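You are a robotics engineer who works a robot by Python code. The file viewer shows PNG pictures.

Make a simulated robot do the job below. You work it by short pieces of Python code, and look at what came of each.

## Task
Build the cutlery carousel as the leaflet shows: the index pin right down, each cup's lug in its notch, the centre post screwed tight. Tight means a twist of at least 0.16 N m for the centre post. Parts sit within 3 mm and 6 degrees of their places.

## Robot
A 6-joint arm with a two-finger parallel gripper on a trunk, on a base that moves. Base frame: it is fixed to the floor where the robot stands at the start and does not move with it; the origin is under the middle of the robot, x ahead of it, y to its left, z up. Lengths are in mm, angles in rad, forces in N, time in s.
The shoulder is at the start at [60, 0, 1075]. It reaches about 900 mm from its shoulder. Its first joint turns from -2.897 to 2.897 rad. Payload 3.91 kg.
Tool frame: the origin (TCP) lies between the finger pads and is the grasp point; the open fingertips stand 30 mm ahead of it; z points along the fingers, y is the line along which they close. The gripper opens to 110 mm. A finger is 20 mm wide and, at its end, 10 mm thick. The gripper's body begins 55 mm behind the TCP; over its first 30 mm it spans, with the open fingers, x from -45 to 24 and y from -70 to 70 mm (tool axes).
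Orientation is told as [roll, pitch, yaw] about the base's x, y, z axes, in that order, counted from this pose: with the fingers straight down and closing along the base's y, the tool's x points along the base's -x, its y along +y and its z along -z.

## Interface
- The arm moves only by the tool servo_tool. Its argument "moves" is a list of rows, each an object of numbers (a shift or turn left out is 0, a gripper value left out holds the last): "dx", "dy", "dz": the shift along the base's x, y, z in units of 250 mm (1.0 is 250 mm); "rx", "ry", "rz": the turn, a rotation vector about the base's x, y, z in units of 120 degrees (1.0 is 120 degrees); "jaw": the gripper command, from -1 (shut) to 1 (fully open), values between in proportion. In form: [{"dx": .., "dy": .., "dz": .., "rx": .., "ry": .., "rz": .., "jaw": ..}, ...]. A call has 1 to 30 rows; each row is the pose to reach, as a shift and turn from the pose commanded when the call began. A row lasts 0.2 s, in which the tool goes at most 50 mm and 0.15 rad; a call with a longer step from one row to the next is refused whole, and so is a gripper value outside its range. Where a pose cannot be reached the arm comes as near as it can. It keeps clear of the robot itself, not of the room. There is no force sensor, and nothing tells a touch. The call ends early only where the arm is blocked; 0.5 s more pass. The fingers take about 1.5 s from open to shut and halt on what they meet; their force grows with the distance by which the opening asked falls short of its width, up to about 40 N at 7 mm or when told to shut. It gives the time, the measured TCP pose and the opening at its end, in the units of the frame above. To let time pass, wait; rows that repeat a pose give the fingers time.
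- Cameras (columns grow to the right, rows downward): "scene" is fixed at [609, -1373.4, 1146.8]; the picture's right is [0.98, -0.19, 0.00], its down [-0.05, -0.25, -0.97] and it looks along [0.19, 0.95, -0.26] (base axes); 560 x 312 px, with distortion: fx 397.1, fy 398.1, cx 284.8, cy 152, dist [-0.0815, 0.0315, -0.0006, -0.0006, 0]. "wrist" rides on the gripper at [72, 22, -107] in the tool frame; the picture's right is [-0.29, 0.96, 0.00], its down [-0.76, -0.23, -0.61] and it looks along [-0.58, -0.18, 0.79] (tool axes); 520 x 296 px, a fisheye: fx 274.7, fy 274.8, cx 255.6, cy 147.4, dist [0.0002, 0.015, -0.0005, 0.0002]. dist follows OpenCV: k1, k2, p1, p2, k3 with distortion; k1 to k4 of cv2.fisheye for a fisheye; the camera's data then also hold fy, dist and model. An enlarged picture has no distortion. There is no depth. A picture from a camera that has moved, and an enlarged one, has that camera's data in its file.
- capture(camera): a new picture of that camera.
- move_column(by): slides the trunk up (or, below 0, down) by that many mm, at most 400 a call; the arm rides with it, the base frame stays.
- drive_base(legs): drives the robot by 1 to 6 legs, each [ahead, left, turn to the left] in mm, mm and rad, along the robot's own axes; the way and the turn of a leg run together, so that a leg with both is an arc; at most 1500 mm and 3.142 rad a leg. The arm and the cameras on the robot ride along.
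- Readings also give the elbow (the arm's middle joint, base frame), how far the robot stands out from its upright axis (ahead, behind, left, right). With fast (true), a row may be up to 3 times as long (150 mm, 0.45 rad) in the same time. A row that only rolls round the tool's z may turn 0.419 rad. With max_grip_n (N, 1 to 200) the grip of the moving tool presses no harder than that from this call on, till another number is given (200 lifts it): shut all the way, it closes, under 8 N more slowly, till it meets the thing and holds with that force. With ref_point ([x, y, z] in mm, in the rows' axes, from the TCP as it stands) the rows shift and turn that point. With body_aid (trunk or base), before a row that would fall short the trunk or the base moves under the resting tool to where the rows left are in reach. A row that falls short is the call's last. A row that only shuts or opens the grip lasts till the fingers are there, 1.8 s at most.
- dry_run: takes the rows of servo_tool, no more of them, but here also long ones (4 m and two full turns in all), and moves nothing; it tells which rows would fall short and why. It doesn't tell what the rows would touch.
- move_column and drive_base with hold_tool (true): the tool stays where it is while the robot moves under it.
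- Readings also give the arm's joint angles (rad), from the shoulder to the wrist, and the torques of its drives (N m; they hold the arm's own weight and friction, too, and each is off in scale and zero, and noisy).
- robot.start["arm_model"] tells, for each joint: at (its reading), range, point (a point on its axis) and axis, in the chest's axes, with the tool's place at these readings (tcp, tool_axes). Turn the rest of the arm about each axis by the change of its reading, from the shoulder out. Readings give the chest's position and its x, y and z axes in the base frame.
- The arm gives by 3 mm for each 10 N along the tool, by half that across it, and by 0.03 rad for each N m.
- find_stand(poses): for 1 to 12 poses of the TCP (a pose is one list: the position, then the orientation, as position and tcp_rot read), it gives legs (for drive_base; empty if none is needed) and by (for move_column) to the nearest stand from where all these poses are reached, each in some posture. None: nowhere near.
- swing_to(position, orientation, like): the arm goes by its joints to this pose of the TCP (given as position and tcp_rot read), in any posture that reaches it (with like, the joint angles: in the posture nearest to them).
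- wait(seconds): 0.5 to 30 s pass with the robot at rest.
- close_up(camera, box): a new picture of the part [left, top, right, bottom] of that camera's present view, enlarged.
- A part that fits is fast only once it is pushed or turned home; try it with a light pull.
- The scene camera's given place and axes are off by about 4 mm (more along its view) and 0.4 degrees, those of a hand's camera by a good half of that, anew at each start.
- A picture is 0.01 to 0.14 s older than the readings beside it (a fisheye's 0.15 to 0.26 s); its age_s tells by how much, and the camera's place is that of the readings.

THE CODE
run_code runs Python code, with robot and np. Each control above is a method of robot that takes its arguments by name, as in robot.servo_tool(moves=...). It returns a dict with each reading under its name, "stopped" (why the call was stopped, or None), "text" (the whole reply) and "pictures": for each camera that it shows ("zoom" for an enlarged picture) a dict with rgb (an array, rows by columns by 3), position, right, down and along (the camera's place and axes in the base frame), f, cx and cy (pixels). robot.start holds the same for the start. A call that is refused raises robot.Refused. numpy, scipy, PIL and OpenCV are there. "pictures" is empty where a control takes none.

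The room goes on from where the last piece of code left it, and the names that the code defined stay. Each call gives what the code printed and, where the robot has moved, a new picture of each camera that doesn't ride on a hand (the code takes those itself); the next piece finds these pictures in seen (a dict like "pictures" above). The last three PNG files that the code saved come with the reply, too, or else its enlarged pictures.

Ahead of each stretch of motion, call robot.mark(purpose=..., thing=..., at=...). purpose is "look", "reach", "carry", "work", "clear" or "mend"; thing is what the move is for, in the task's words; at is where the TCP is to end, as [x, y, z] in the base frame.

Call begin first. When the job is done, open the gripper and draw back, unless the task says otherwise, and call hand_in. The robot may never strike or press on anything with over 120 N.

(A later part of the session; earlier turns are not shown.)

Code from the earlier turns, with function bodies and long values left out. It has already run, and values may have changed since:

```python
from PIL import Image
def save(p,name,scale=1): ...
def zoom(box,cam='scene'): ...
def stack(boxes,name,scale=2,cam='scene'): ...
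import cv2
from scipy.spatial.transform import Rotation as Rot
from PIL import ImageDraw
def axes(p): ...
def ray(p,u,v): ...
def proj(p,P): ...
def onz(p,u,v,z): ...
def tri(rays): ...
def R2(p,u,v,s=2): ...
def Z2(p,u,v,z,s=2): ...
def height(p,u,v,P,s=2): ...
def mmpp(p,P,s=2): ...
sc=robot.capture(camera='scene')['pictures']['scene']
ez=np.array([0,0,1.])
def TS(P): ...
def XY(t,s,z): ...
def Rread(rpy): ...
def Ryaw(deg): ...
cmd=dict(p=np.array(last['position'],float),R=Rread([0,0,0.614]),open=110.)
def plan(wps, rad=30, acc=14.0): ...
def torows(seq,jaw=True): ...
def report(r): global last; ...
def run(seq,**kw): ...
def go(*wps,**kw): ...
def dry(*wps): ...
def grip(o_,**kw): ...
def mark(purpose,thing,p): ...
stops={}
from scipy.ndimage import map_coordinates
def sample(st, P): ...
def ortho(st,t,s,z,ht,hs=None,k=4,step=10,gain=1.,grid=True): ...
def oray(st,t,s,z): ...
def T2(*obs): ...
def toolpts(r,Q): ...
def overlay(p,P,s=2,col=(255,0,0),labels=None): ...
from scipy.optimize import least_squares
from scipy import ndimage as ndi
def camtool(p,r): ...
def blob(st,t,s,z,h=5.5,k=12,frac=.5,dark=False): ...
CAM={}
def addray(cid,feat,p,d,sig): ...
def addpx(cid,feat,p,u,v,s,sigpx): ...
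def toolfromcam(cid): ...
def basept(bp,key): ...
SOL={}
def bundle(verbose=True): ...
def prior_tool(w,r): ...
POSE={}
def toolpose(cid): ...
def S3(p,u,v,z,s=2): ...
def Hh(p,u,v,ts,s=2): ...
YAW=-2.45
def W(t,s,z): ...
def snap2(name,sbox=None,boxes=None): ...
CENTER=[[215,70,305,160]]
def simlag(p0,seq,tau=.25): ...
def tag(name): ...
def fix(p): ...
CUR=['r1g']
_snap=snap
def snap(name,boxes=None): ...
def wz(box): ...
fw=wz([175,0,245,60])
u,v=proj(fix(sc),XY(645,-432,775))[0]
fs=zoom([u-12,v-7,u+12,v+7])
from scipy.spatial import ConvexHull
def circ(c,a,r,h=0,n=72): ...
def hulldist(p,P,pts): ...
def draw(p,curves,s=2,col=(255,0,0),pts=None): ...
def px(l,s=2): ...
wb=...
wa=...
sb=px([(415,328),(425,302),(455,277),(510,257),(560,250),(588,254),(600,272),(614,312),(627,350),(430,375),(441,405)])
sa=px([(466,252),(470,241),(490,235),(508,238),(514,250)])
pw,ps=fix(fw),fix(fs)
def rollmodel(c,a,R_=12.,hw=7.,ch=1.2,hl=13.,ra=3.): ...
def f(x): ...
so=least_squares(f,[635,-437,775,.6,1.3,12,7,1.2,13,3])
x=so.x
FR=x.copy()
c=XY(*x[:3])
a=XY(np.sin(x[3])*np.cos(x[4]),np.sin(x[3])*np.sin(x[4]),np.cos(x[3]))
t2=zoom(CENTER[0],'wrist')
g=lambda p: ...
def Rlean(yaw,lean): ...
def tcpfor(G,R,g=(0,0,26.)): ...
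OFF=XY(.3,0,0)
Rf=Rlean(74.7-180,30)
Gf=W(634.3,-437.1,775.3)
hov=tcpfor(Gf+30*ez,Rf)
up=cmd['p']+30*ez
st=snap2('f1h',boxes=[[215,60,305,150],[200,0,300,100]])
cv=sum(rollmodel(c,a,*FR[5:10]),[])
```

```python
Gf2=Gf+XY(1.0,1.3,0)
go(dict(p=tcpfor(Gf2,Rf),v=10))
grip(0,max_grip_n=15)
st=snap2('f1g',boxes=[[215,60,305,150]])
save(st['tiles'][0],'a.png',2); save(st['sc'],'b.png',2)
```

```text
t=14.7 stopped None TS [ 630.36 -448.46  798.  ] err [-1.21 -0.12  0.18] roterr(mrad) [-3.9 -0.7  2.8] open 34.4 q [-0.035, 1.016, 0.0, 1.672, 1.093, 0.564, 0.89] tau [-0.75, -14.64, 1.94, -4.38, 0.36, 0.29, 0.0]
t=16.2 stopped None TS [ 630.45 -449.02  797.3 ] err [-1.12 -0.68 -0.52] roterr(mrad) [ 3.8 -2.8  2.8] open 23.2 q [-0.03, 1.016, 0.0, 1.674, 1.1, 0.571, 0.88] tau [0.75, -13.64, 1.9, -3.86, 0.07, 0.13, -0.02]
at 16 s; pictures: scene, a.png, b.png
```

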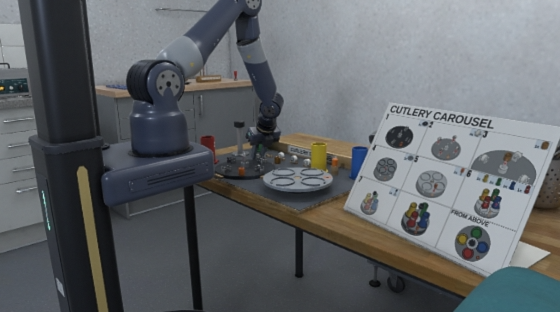

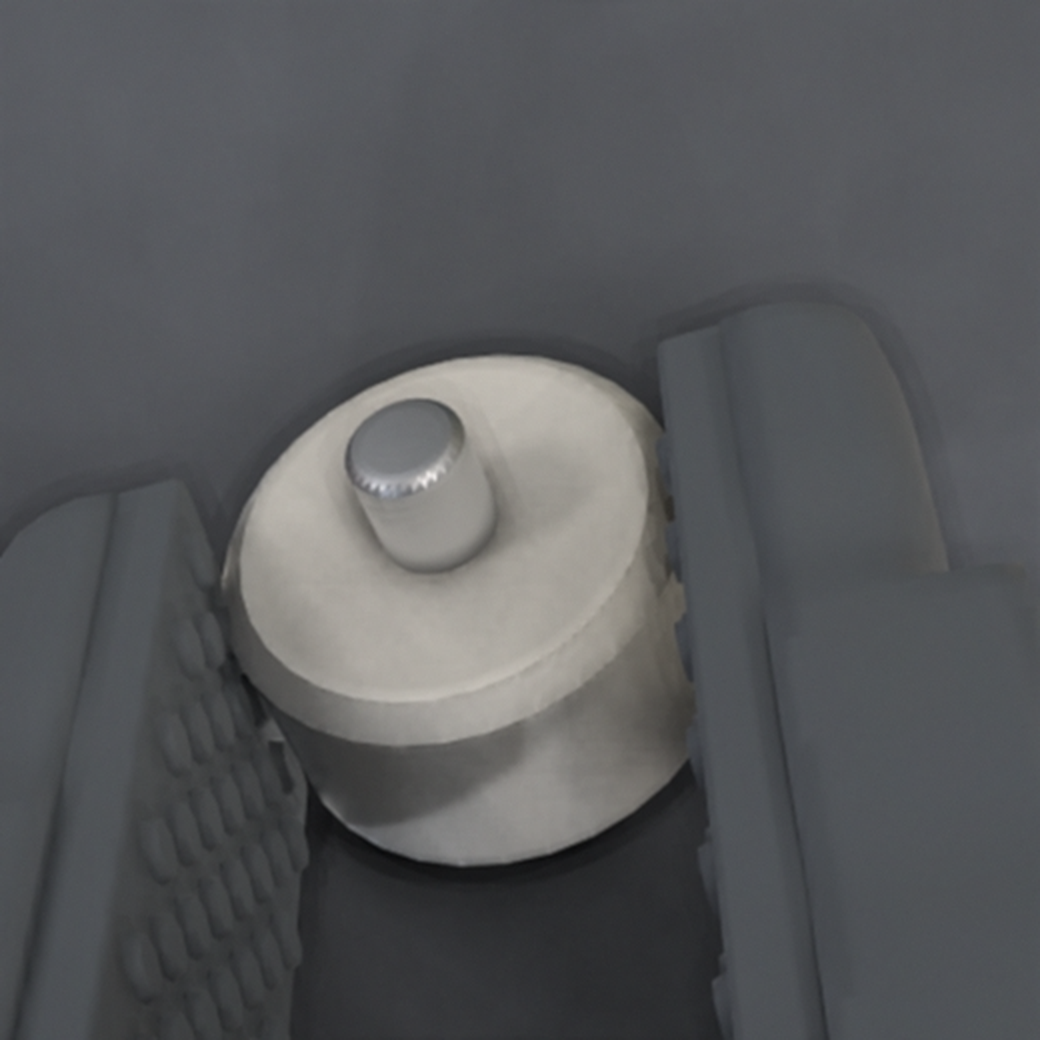

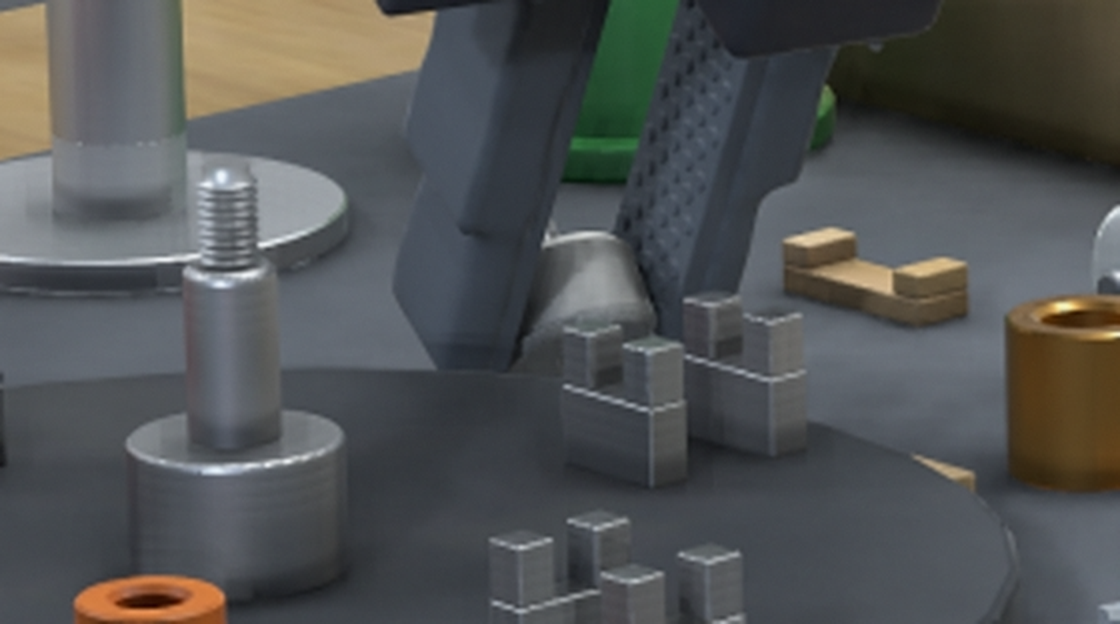

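```python
def intool(p):
    q=dict(p); q['fixed']=True; q['position']=SOL['mp']; q['right'],q['down'],q['along']=SOL['ma']; return q
def gray(p,sig=1.):
    key='g%.1f'%sig
    if key not in p: p[key]=[ndi.gaussian_filter(p['rgb'][...,c].astype(np.float32),sig) for c in range(3)]
    return p[key]
def hullpts(p,P,step=5):
    uv=proj(p,P); hv=uv[ConvexHull(uv).vertices]; hv=np.r_[hv,hv[:1]]; L=np.r_[0,np.cumsum(np.linalg.norm(np.diff(hv,axis=0),axis=1))]
    ss=np.arange(0,L[-1],step); q=np.c_[np.interp(ss,L,hv[:,0]),np.interp(ss,L,hv[:,1])]
    tg=np.roll(q,-1,0)-np.roll(q,1,0); n=np.c_[tg[:,1],-tg[:,0]]; n/=np.linalg.norm(n,axis=1)[:,None]
    if ((q-q.mean(0))*n).sum()<0: n=-n
    return q,n
def findedges(p,q,n,rad,pol=0,thr=2.):
    G=gray(p); k=np.arange(-rad-1,rad+1.01,.5); X=q[:,None]+n[:,None]*k[None,:,None]
    I=np.stack([map_coordinates(g_,[X[...,1],X[...,0]],order=1,mode='nearest') for g_ in G],-1)
    D=I[:,2:]-I[:,:-2]; kk=k[1:-1]
    sc_=np.linalg.norm(D,axis=2)/1.73 if pol==0 else pol*-D.mean(2)   # pol 1: inside brighter
    j=(sc_*np.exp(-.5*(kk/(1.2*rad))**2)).argmax(1); jj=np.clip(j,1,len(kk)-2); i=np.arange(len(q))
    a0,a1,a2=sc_[i,jj-1],sc_[i,jj],sc_[i,jj+1]; den=a0-2*a1+a2; off=kk[jj]+.5*np.clip(np.where(den<-1e-6,.5*(a0-a2)/np.minimum(den,-1e-6),0),-1,1)
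    h,w=G[0].shape; out=q+n*off[:,None]
    ok=(a1>thr)&(j==jj)&(out[:,0]>2)&(out[:,0]<w-3)&(out[:,1]>2)&(out[:,1]<h-3)
    return out,ok
def edgefit(items,x0,sig,rads=(16,8,4,3),show=True):
    # items: (picture, fn(x)->3D points, polarity, keep(q,n)->bool or None)
    x=np.array(x0,float); x0=x.copy(); sig=np.array(sig,float)
    for rad in rads:
        E=[]
        for p,fn,pol,keep in items:
            q,n=hullpts(p,fn(x)); e,ok=findedges(p,q,n,rad,pol)
            if keep is not None: ok&=keep(q,n)
            E.append(e[ok])
        f=lambda y:np.r_[np.concatenate([hulldist(it[0],it[1](x0+y*sig),e) for it,e in zip(items,E)])/1.,y]
        so=least_squares(f,(x-x0)/sig,loss='cauchy',f_scale=max(1.,rad/4),diff_step=None); x=x0+so.x*sig
    rs=so.fun[:-len(x)]; print('edges',[len(e) for e in E],'median px',np.median(abs(rs)).round(2),'inliers',(abs(rs)<1.5).mean().round(2))
    ims={}
    for it,e in zip(items,E):
        p=it[0]; 
        if id(p) not in ims: ims[id(p)]=Image.fromarray(p['rgb']).resize((p['rgb'].shape[1]*2,p['rgb'].shape[0]*2),Image.LANCZOS)
        d=ImageDraw.Draw(ims[id(p)]); q,n=hullpts(p,it[1](x),3)
        for u,v in (q+.5)*2-.5: d.point((u,v),fill=(255,0,0))
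        for u,v in (e+.5)*2-.5: d.ellipse([u-1,v-1,u+1,v+1],fill=(0,255,0))
    return x,[np.array(i) for i in ims.values()]
RD=(12.05,6.5,1.5,13.,2.95)
def rax(x): return np.array([np.cos(x[3])*np.cos(x[4]),np.sin(x[4]),-np.sin(x[3])*np.cos(x[4])])
def fitroller(tile,x0):
    p=intool(tile); M=lambda x:rollmodel(x[:3],rax(x),*RD)
    side=np.array([.957,-.29])
    ends=lambda q,n:abs(n@side)<.85
    items=[(p,lambda x:np.vstack(M(x)[0]),1,ends),(p,lambda x:M(x)[0][0],0,lambda q,n:n@[.29,.957]>.3),(p,lambda x:np.vstack(M(x)[1][1:]),0,lambda q,n:n@[.29,.957]<.1),(p,lambda x:M(x)[1][0],0,lambda q,n:n@[.29,.957]>.4)]
    x,ims=edgefit(items,x0,[2,.3,1.5,.1,.02]); print('roller in tool',x[:3],np.degrees(x[3:])); return x,ims[0]
xr,im=fitroller(st['tiles'][0],[0,0,26,np.radians(20),0]); save(im,'a.png')
```

```text
edges [92, 52, 17, 14] median px 0.79 inliers 0.78
roller in tool [ 0.11  0.26 26.77] [20.1  -0.54]
at 16 s; pictures: a.png
```

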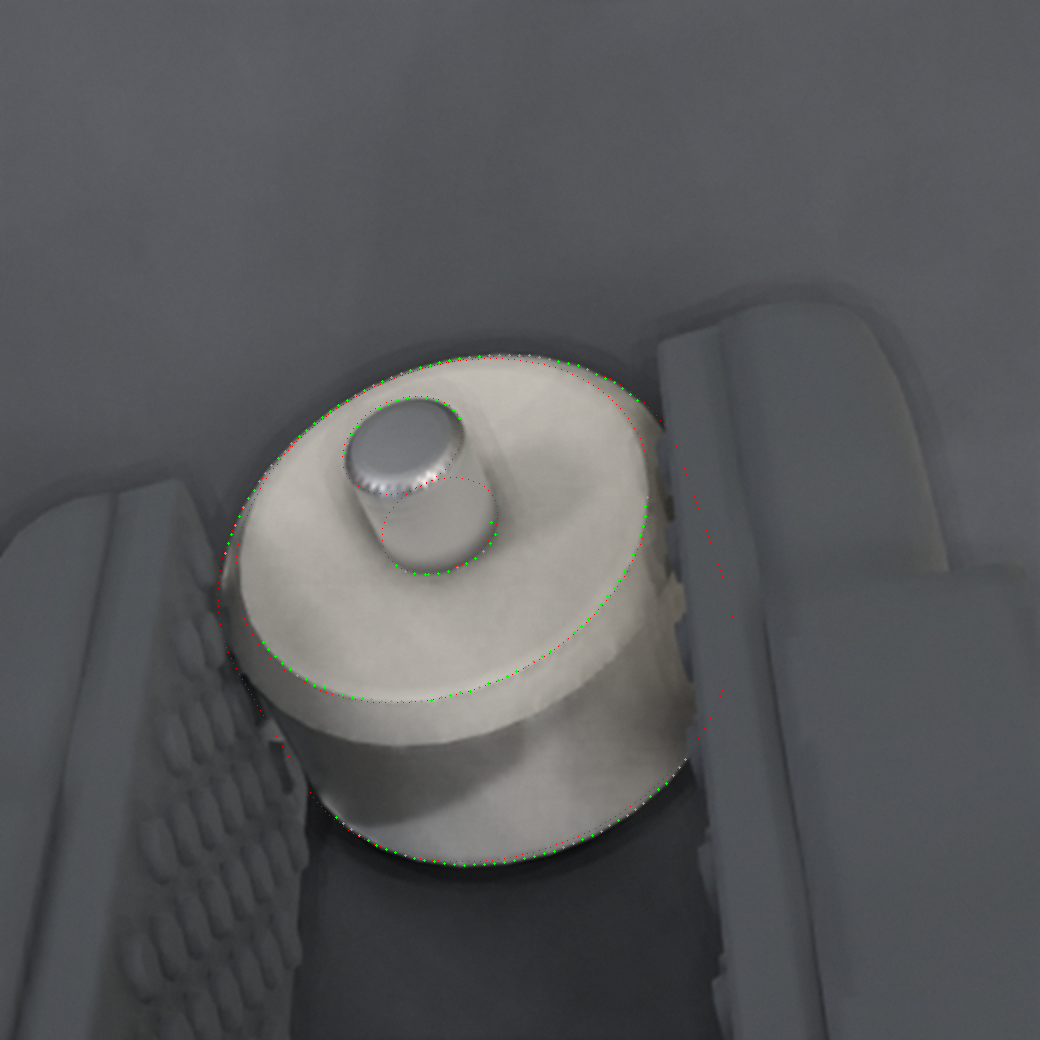

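```python
def brk(k,z):
    B=SOL['base']; a_=B[2]+k*np.pi/2; r_=(B[4]+B[5])/2; return XY(B[0]+r_*np.cos(a_),B[1]+r_*np.sin(a_),z)
Rp=Rlean(YAW-90,-20.1); g=xr[:3]
print(TS(Rp.apply(rax(xr))))
G0=cmd['p']+cmd['R'].apply(g)
wps=[dict(p=cmd['p']+45*ez,v=30,r=20),dict(p=tcpfor(brk(3,828)-OFF,Rp,g),R=Rp,r=10,v=40),dict(p=tcpfor(brk(3,809)-OFF,Rp,g),v=12)]
dry(*wps)
mark('carry','roller',tcpfor(brk(3,788),Rp,g))
go(*wps)
st=snap2('p1h',boxes=[[215,60,305,150],[180,20,300,140]])
def prongs(): 
    B=SOL['base']; out=[]
    for k in range(4):
        a_=B[2]+k*np.pi/2; u=XY(np.cos(a_),np.sin(a_),0); v=np.cross(ez,u)
        for pl in (0,1):
            for sd in (-1,1):
                c_=basept(B,(k,pl,sd)); out.append(np.array([c_+2.75*(i*u+j*v) for i,j in((1,1),(1,-1),(-1,-1),(-1,1))]))
    return out
def heldroller(cid,xr):
    tp,Rt=toolpose(cid); return sum(rollmodel(tp+Rt.apply(xr[:3]),Rt.apply(rax(xr)),*RD),[])
cv=prongs()[12:]+heldroller('p1h',xr)
save(st['w'],'a.png',2); save(draw(st['tiles'][0],cv),'b.png'); save(draw(st['sc'],cv),'c.png')
```

```text
[ 0.03  1.   -0.  ]
12 rows
every row is in reach
t=22.1 stopped None TS [ 514.59 -567.97  834.1 ] err [-1.59 -1.36 -0.08] roterr(mrad) [-2.2  0.1 -1.4] open 23.2 q [-0.195, 0.796, 0.0, 1.972, -0.677, 0.565, 2.421] tau [-1.29, -11.64, 1.89, -2.91, -0.34, 0.21, 0.07]
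at 22 s; pictures: scene, a.png, b.png, c.png
```

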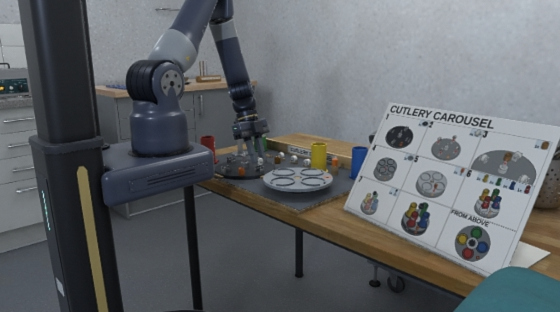

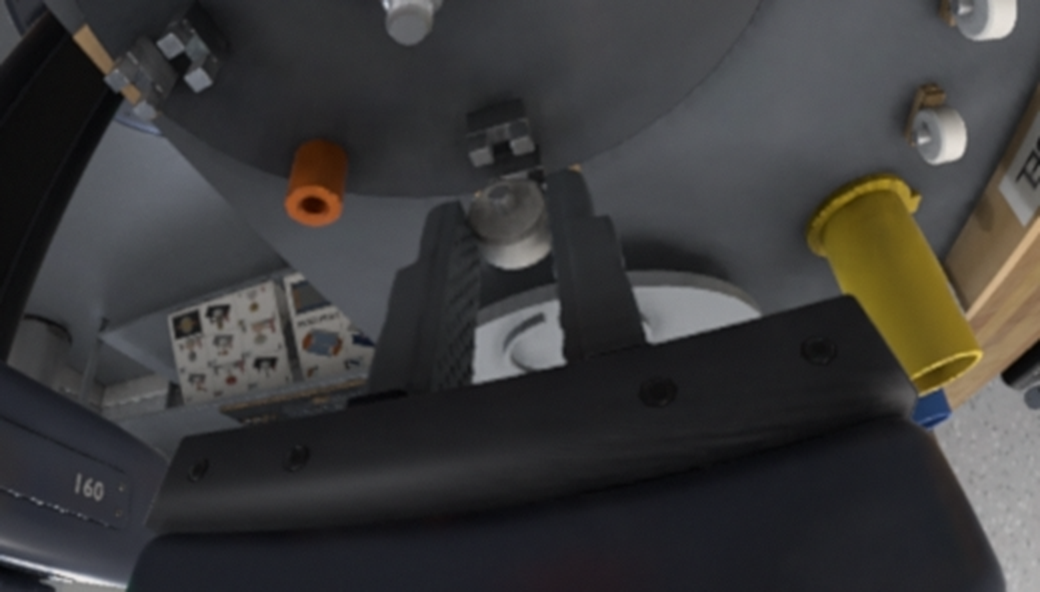

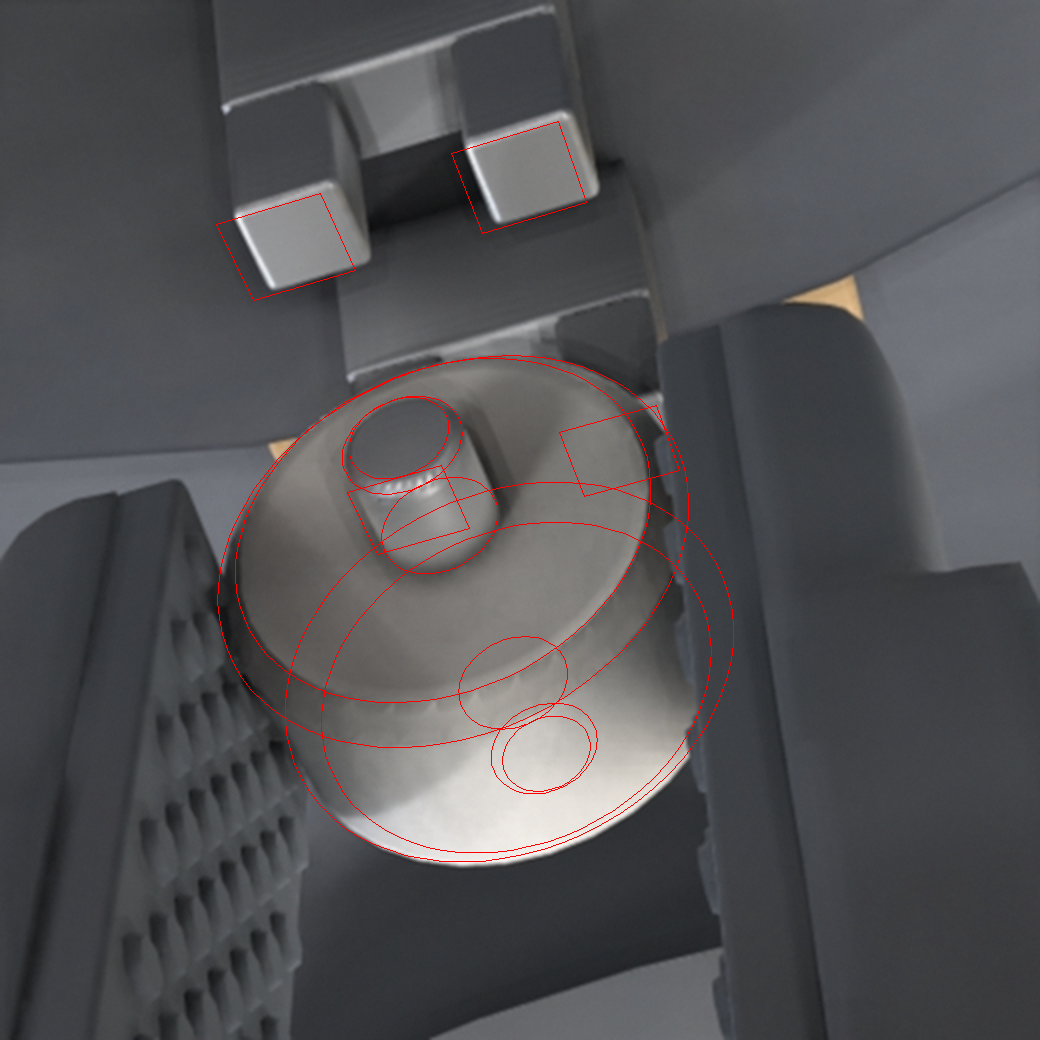

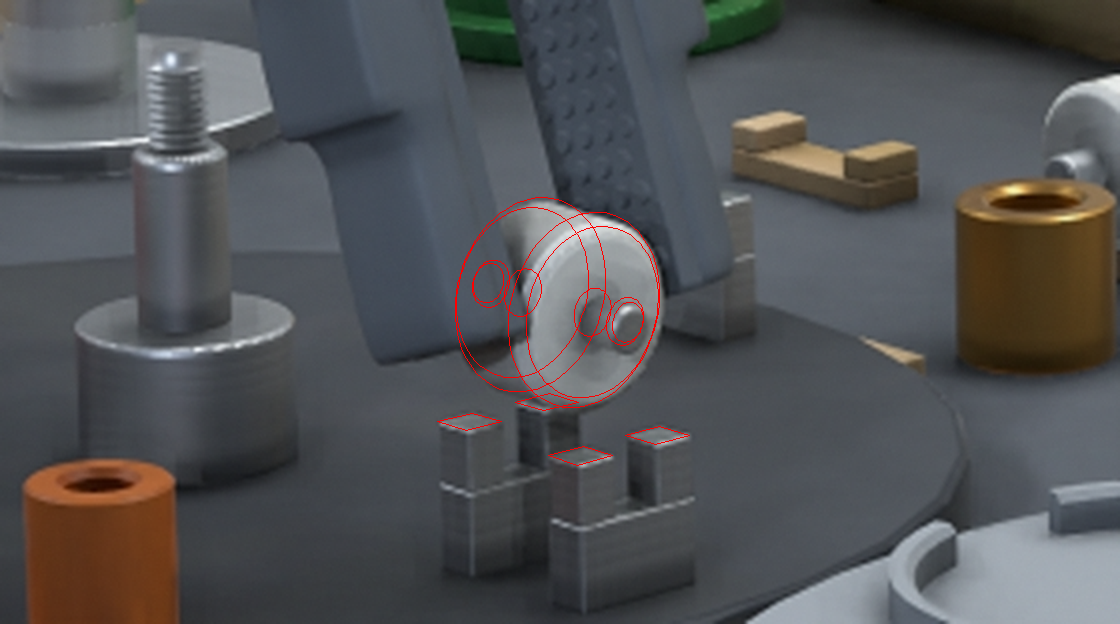

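```python
def refine(cid,xr,pr,tile=0,scitems='face',rads=(14,7,4,3)):
    st=stops[cid]; POSE.pop(cid,None); tp,Rt=toolpose(cid); pw=fix(st['tiles'][tile]); ps=fix(st['sc']); PR=prongs()
    c_=tp+Rt.apply(xr[:3]); a_=Rt.apply(rax(xr))
    if a_@ps['along']>0: a_=-a_
    bo,a1,a2=rollmodel(c_,a_,*RD)
    items=[(pw,(lambda x,i=i:PR[i]-x),0,None) for i in pr]
    items+=[(ps,lambda x:np.vstack(bo)+x,1,lambda q,n:n[:,1]>-2),(ps,lambda x:np.vstack(a1[1:])+x,0,None)]
    x,ims=edgefit(items,[0,0,0],[1,1,1],rads=rads); POSE[cid]=(tp+x,Rt)
    print('delta',TS(x),'roller at',TS(c_+x),'axis',TS(a_)*1000); return c_+x,ims
c_,ims=refine('p1h',xr,[12,13]); print('target',TS(brk(3,788)),'cmd G',TS(cmd['p']+cmd['R'].apply(xr[:3])))
save(ims[0],'a.png'); save(ims[1],'b.png')
```

```text
edges [38, 40, 44, 14] median px 1.28 inliers 0.58
delta [-0.87 -0.92 -0.41] roller at [ 514.31 -577.48  808.85] axis [ -34.73 -999.39    3.18]
target [ 516.36 -575.7   788.  ] cmd G [ 516.06 -575.7   809.  ]
at 22 s; pictures: a.png, b.png
```

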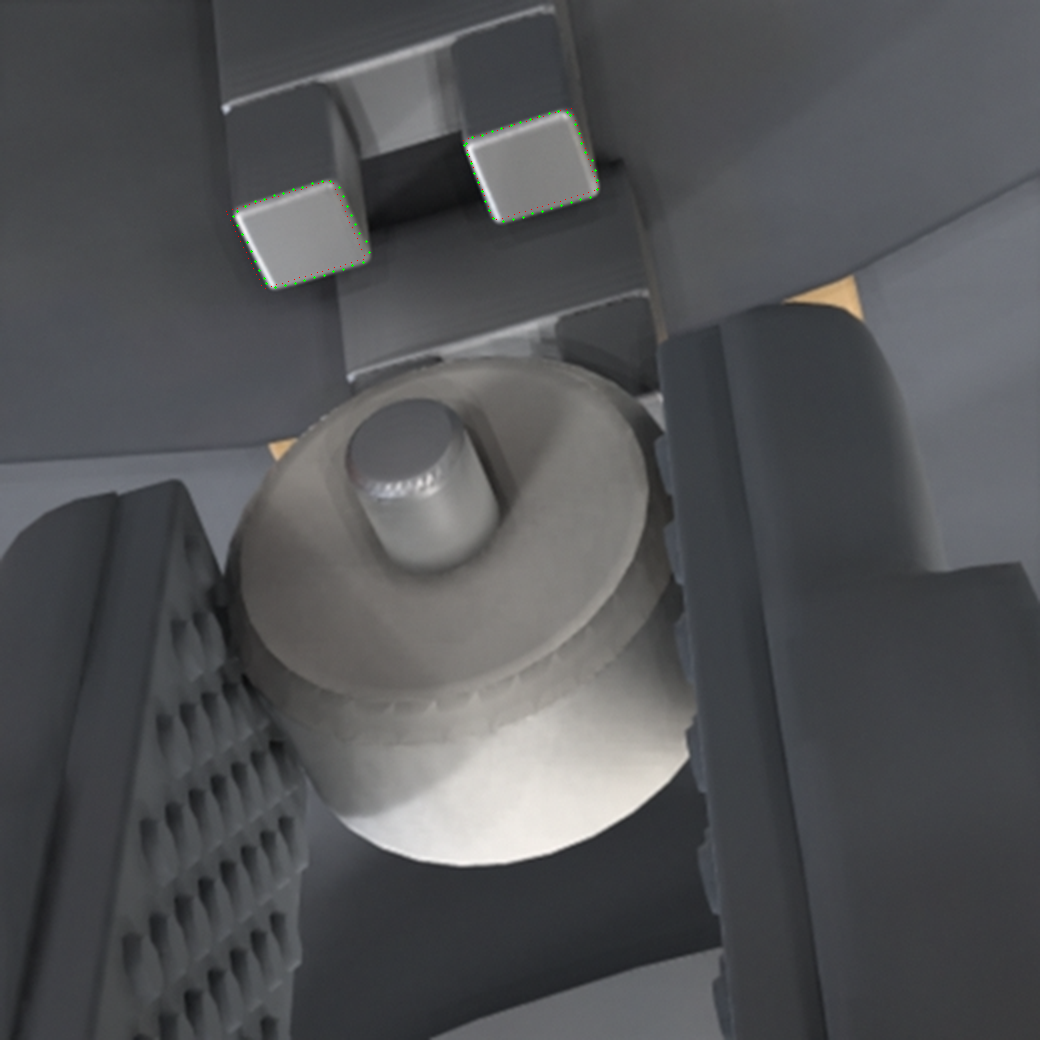

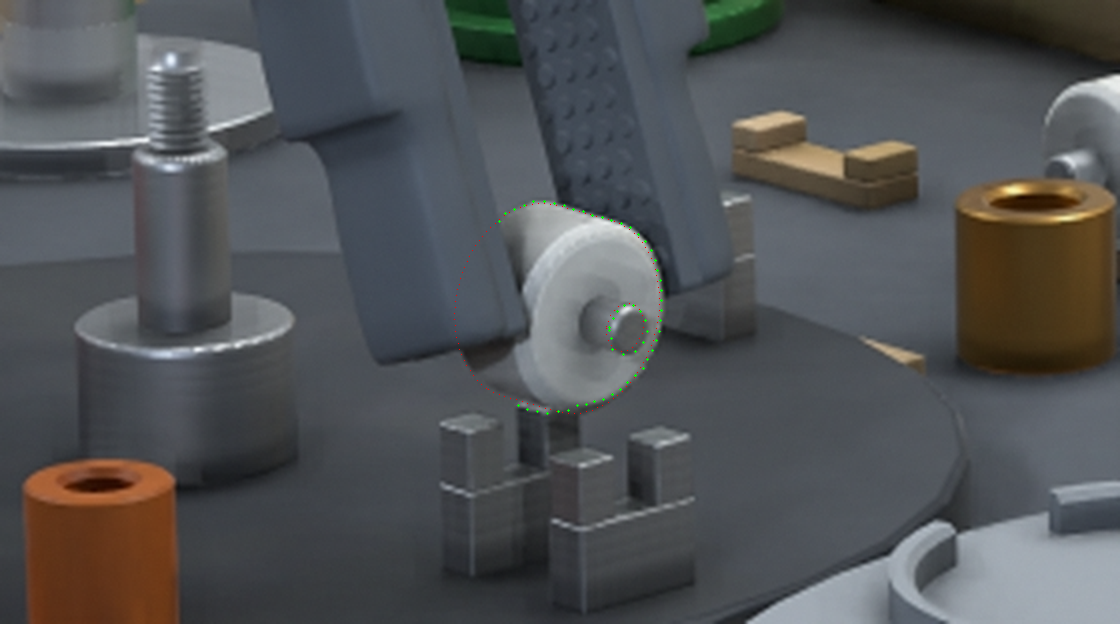

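```python
d=brk(3,788)-c_; d[2]=0
p0=cmd['p'].copy()
go(dict(p=p0+d-2*ez,v=4,r=1),dict(p=p0+d-11*ez,v=5))
st=snap2('p1i',boxes=[[215,60,305,150]])
c_,ims=refine('p1i',xr,[12,13]); print('target',TS(brk(3,788)),'cmd G',TS(cmd['p']+cmd['R'].apply(xr[:3])))
save(ims[0],'a.png'); save(ims[1],'b.png')
```

```text
t=23.1 stopped None TS [ 517.9  -565.89  823.7 ] err [-0.34 -1.06  0.52] roterr(mrad) [-3.2 -0.8 -0.1] open 23.2 q [-0.199, 0.833, 0.0, 1.958, -0.7, 0.55, 2.45] tau [0.17, -12.0, 1.66, -2.44, -0.28, 0.21, -0.01]
edges [11, 19, 35, 13] median px 1.16 inliers 0.62
delta [-0.5  -1.37 -0.27] roller at [ 517.59 -576.19  797.75] axis [ -34.86 -999.39    3.51]
target [ 516.36 -575.7   788.  ] cmd G [ 518.11 -573.93  798.  ]
at 23 s; pictures: scene, a.png, b.png
```

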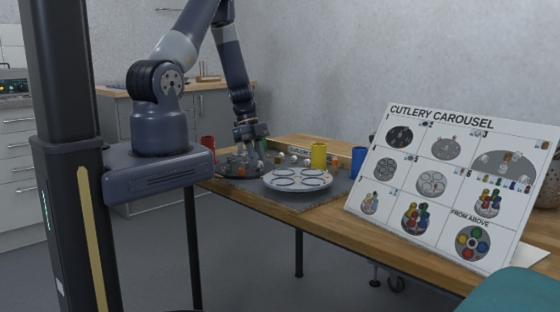

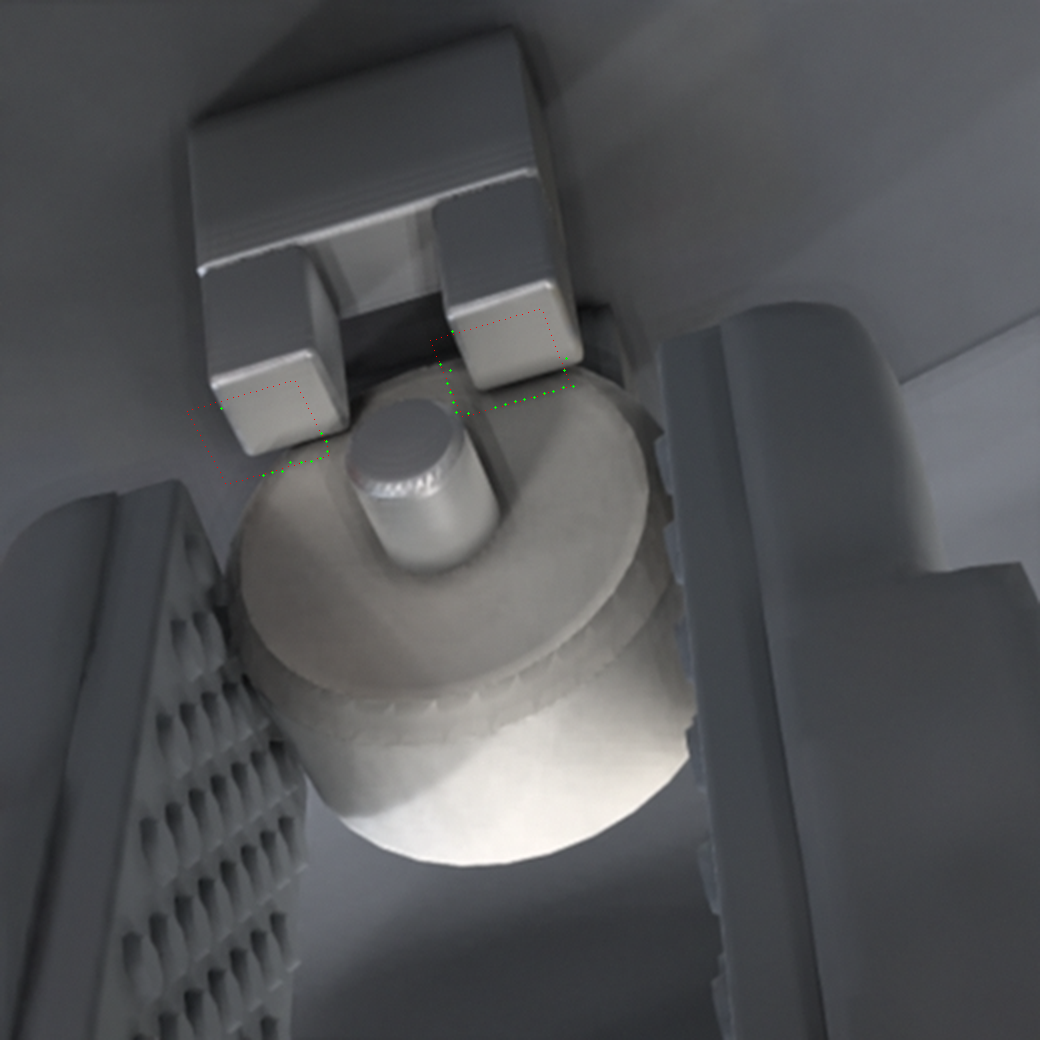

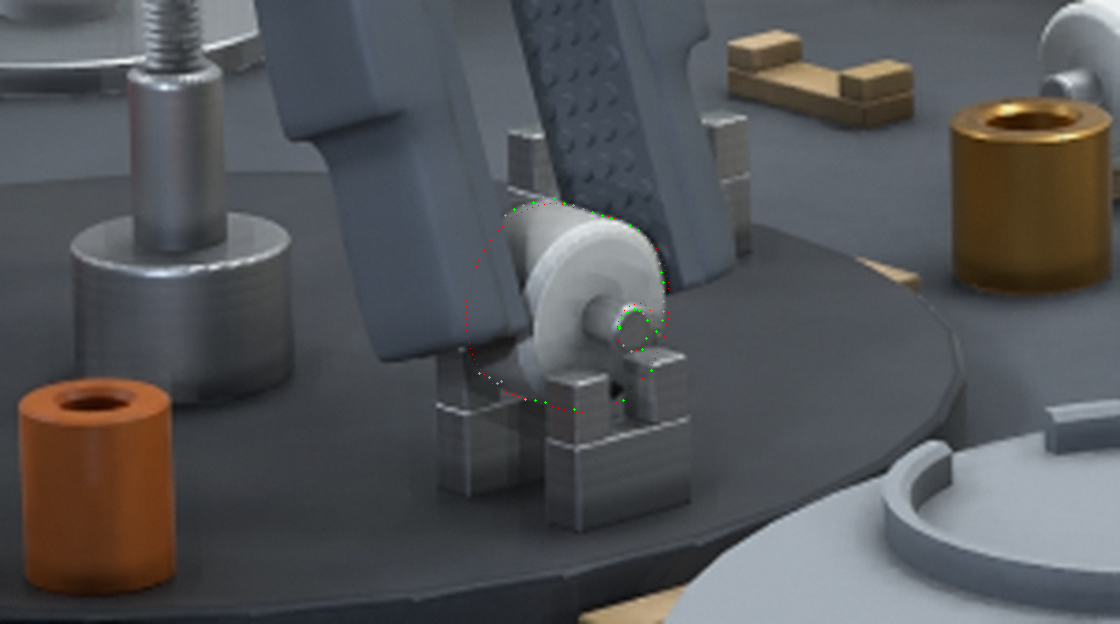

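```python
def escore(p,P,pol,keep,sig=2.):
    q,n=hullpts(p,P,6)
    if keep is not None: m=keep(q,n); q,n=q[m],n[m]
    G=gray(p,sig); A_=q+n*1.5; B_=q-n*1.5
    D=np.stack([map_coordinates(g_,[B_[:,1],B_[:,0]],order=1,mode='nearest')-map_coordinates(g_,[A_[:,1],A_[:,0]],order=1,mode='nearest') for g_ in G],-1)
    v=np.linalg.norm(D,axis=1)/1.73 if pol==0 else pol*D.mean(1)
    return np.clip(v,-15,15).mean()
def coarse(items,x0,half,step,dims=(0,1,2),basis=None):
    import itertools
    best=(-1e9,None); rng=np.arange(-half,half+1e-6,step)
    for dd in itertools.product(rng,repeat=len(dims)):
        x=np.array(x0,float); x[list(dims)]+=dd
        sc_=sum(escore(p,fn(x),pol,keep) for p,fn,pol,keep in items)
        if sc_>best[0]: best=(sc_,x)
    return best[1]
def refine(cid,xr,pr,tile=0,rads=(6,4,3)):
    st=stops[cid]; POSE.pop(cid,None); tp,Rt=toolpose(cid); pw=fix(st['tiles'][tile]); ps=fix(st['sc']); PR=prongs()
    c_=tp+Rt.apply(xr[:3]); a_=Rt.apply(rax(xr))
    if a_@ps['along']>0: a_=-a_
    bo,a1,a2=rollmodel(c_,a_,*RD); bo=np.vstack(bo)[::2]; a1=np.vstack(a1[1:])[::2]
    items=[(pw,(lambda x,i=i:PR[i]-x),1,None) for i in pr]
    items+=[(ps,lambda x:bo+x,1,lambda q,n:n[:,1]>-2),(ps,lambda x:a1+x,0,None)]
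    x0=coarse(items,[0,0,0],2.4,.6)
    x,ims=edgefit(items,x0,[1,1,1],rads=rads); POSE[cid]=(tp+x,Rt)
    print('delta',TS(x),'roller at',TS(c_+x),'axis',TS(a_)*1000,'cmd G',TS(cmd['p']+cmd['R'].apply(xr[:3]))); return c_+x,ims
c_,ims=refine('p1i',xr,[12,13]); print('target',TS(brk(3,788)))
save(ims[0],'a.png'); save(ims[1],'b.png')
```

```text
edges [37, 33, 35, 12] median px 0.84 inliers 0.73
delta [-1.94 -2.18  0.42] roller at [ 516.15 -577.01  798.44] axis [ -34.86 -999.39    3.51] cmd G [ 518.11 -573.93  798.  ]
target [ 516.36 -575.7   788.  ]
at 23 s; pictures: a.png, b.png
```

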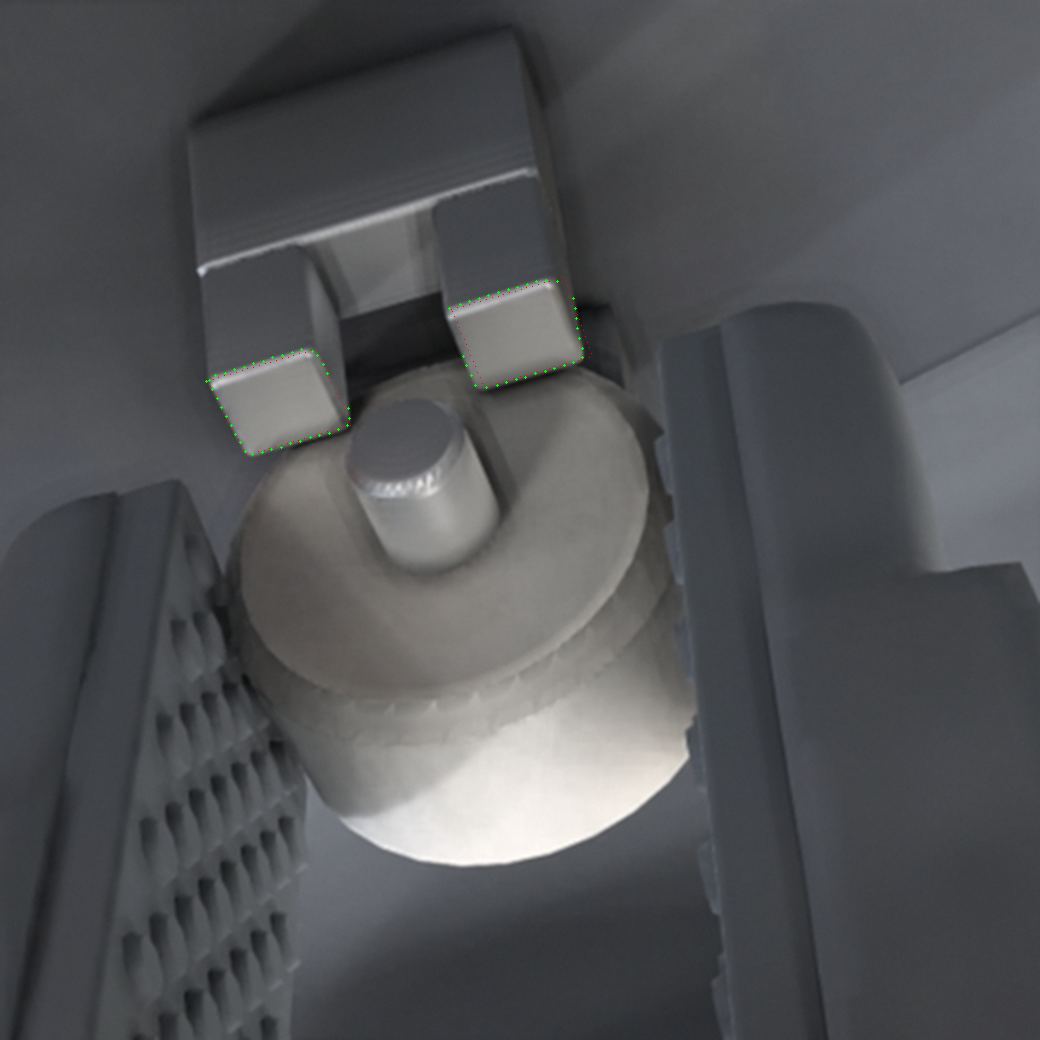

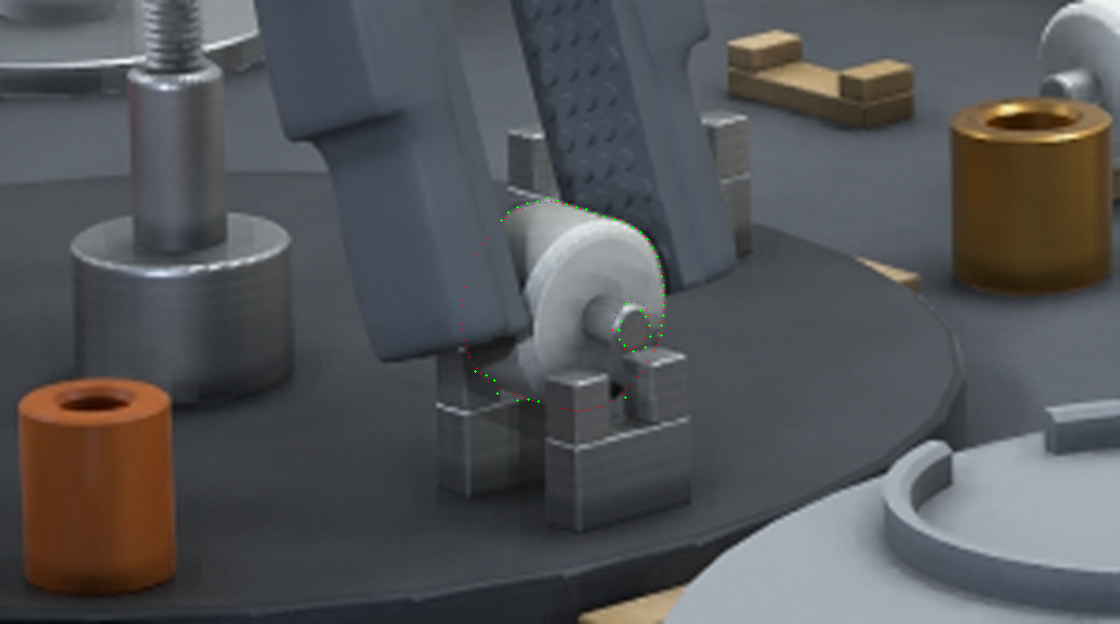

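```python
go(dict(p=cmd['p']+XY(.15,.7,-10.3),v=4))
st=snap2('p1j',boxes=[[215,60,305,150]])
x2,im=fitroller(st['tiles'][0],xr)
c_,ims=refine('p1j',xr,[12,13]); save(ims[0],'a.png'); save(st['sc'],'b.png',2)
```

```text
t=23.9 stopped None TS [ 516.83 -565.14  813.6 ] err [-1.55 -1.01  0.72] roterr(mrad) [-7.2  0.3 -3.4] open 23.2 q [-0.202, 0.862, 0.0, 1.95, -0.724, 0.536, 2.485] tau [-2.88, -11.9, 2.12, -2.5, 0.19, -0.32, -0.02]
edges [62, 43, 18, 16] median px 0.79 inliers 0.73
roller in tool [ 3.98  1.61 20.81] [21.49 -2.63]
edges [40, 40, 33, 13] median px 1.1 inliers 0.67
delta [-1.12 -2.61  0.98] roller at [ 516.   -576.96  789.1 ] axis [ -36.63 -999.3     7.35] cmd G [ 518.26 -573.23  787.7 ]
at 24 s; pictures: scene, a.png, b.png
```

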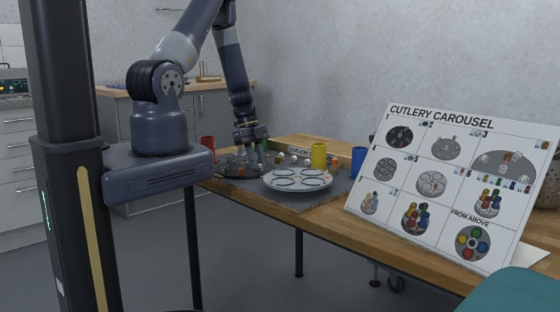

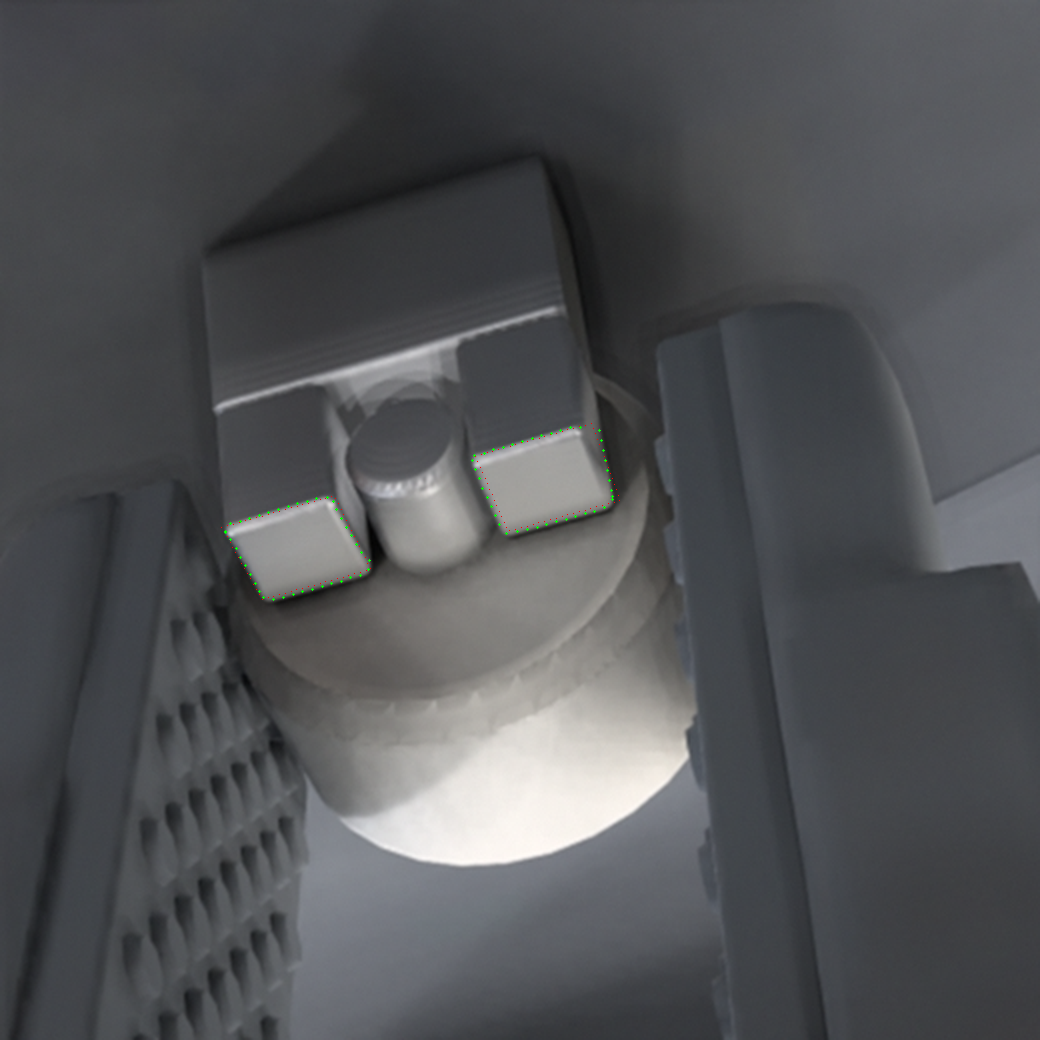

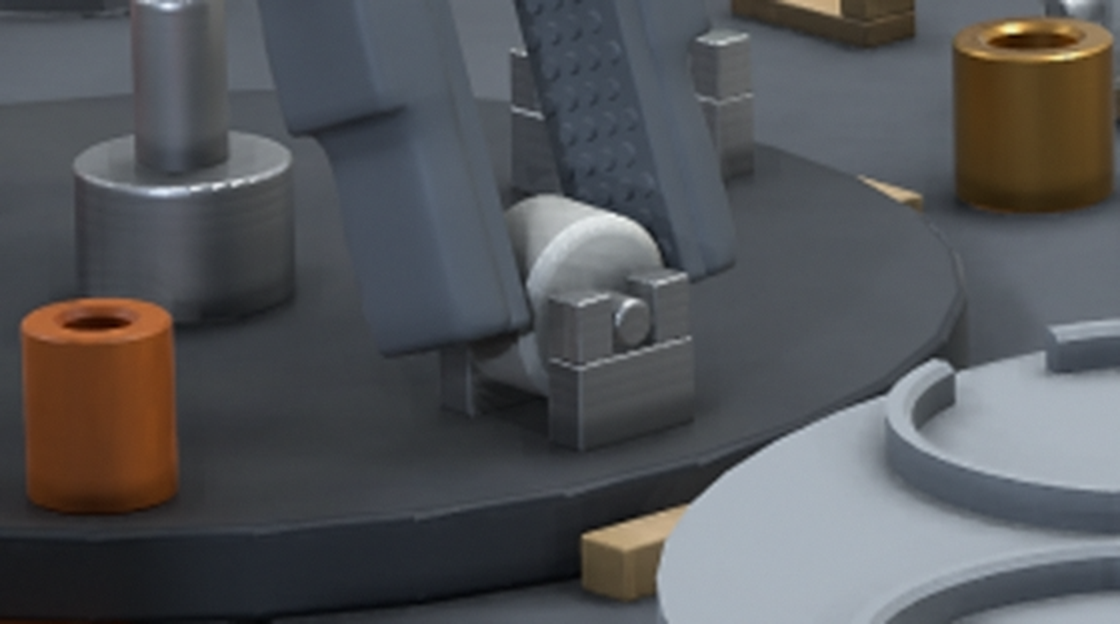

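```python
mark('work','roller',cmd['p']-1.0*ez)
go(dict(p=cmd['p']+XY(-.3,-.5,-1.0),v=3))
st=snap2('p1k',boxes=[[215,60,305,150]]); save(st['tiles'][0],'a.png',2)
mark('clear','roller',cmd['p']+40*ez)
grip(38)
st=snap2('p1l',boxes=[[215,60,305,150]]); save(st['tiles'][0],'b.png',2); save(st['sc'],'c.png',2)
```

```text
t=24.2 stopped None TS [ 516.83 -565.14  813.4 ] err [-1.25 -0.51  1.52] roterr(mrad) [-9.2 -0.5 -4.1] open 23.2 q [-0.202, 0.864, 0.0, 1.95, -0.726, 0.538, 2.487] tau [-0.34, -10.85, 1.97, -3.87, -0.08, -0.33, 0.0]
t=24.8 stopped None TS [ 517.45 -564.96  813.5 ] err [-0.64 -0.34  1.62] roterr(mrad) [ 3.8 -0.2 -1.4] open 38.1 q [-0.197, 0.866, 0.0, 1.948, -0.716, 0.527, 2.471] tau [0.29, -12.33, 2.21, -1.96, -0.15, 0.22, 0.02]
at 25 s; pictures: scene, a.png, b.png, c.png
```

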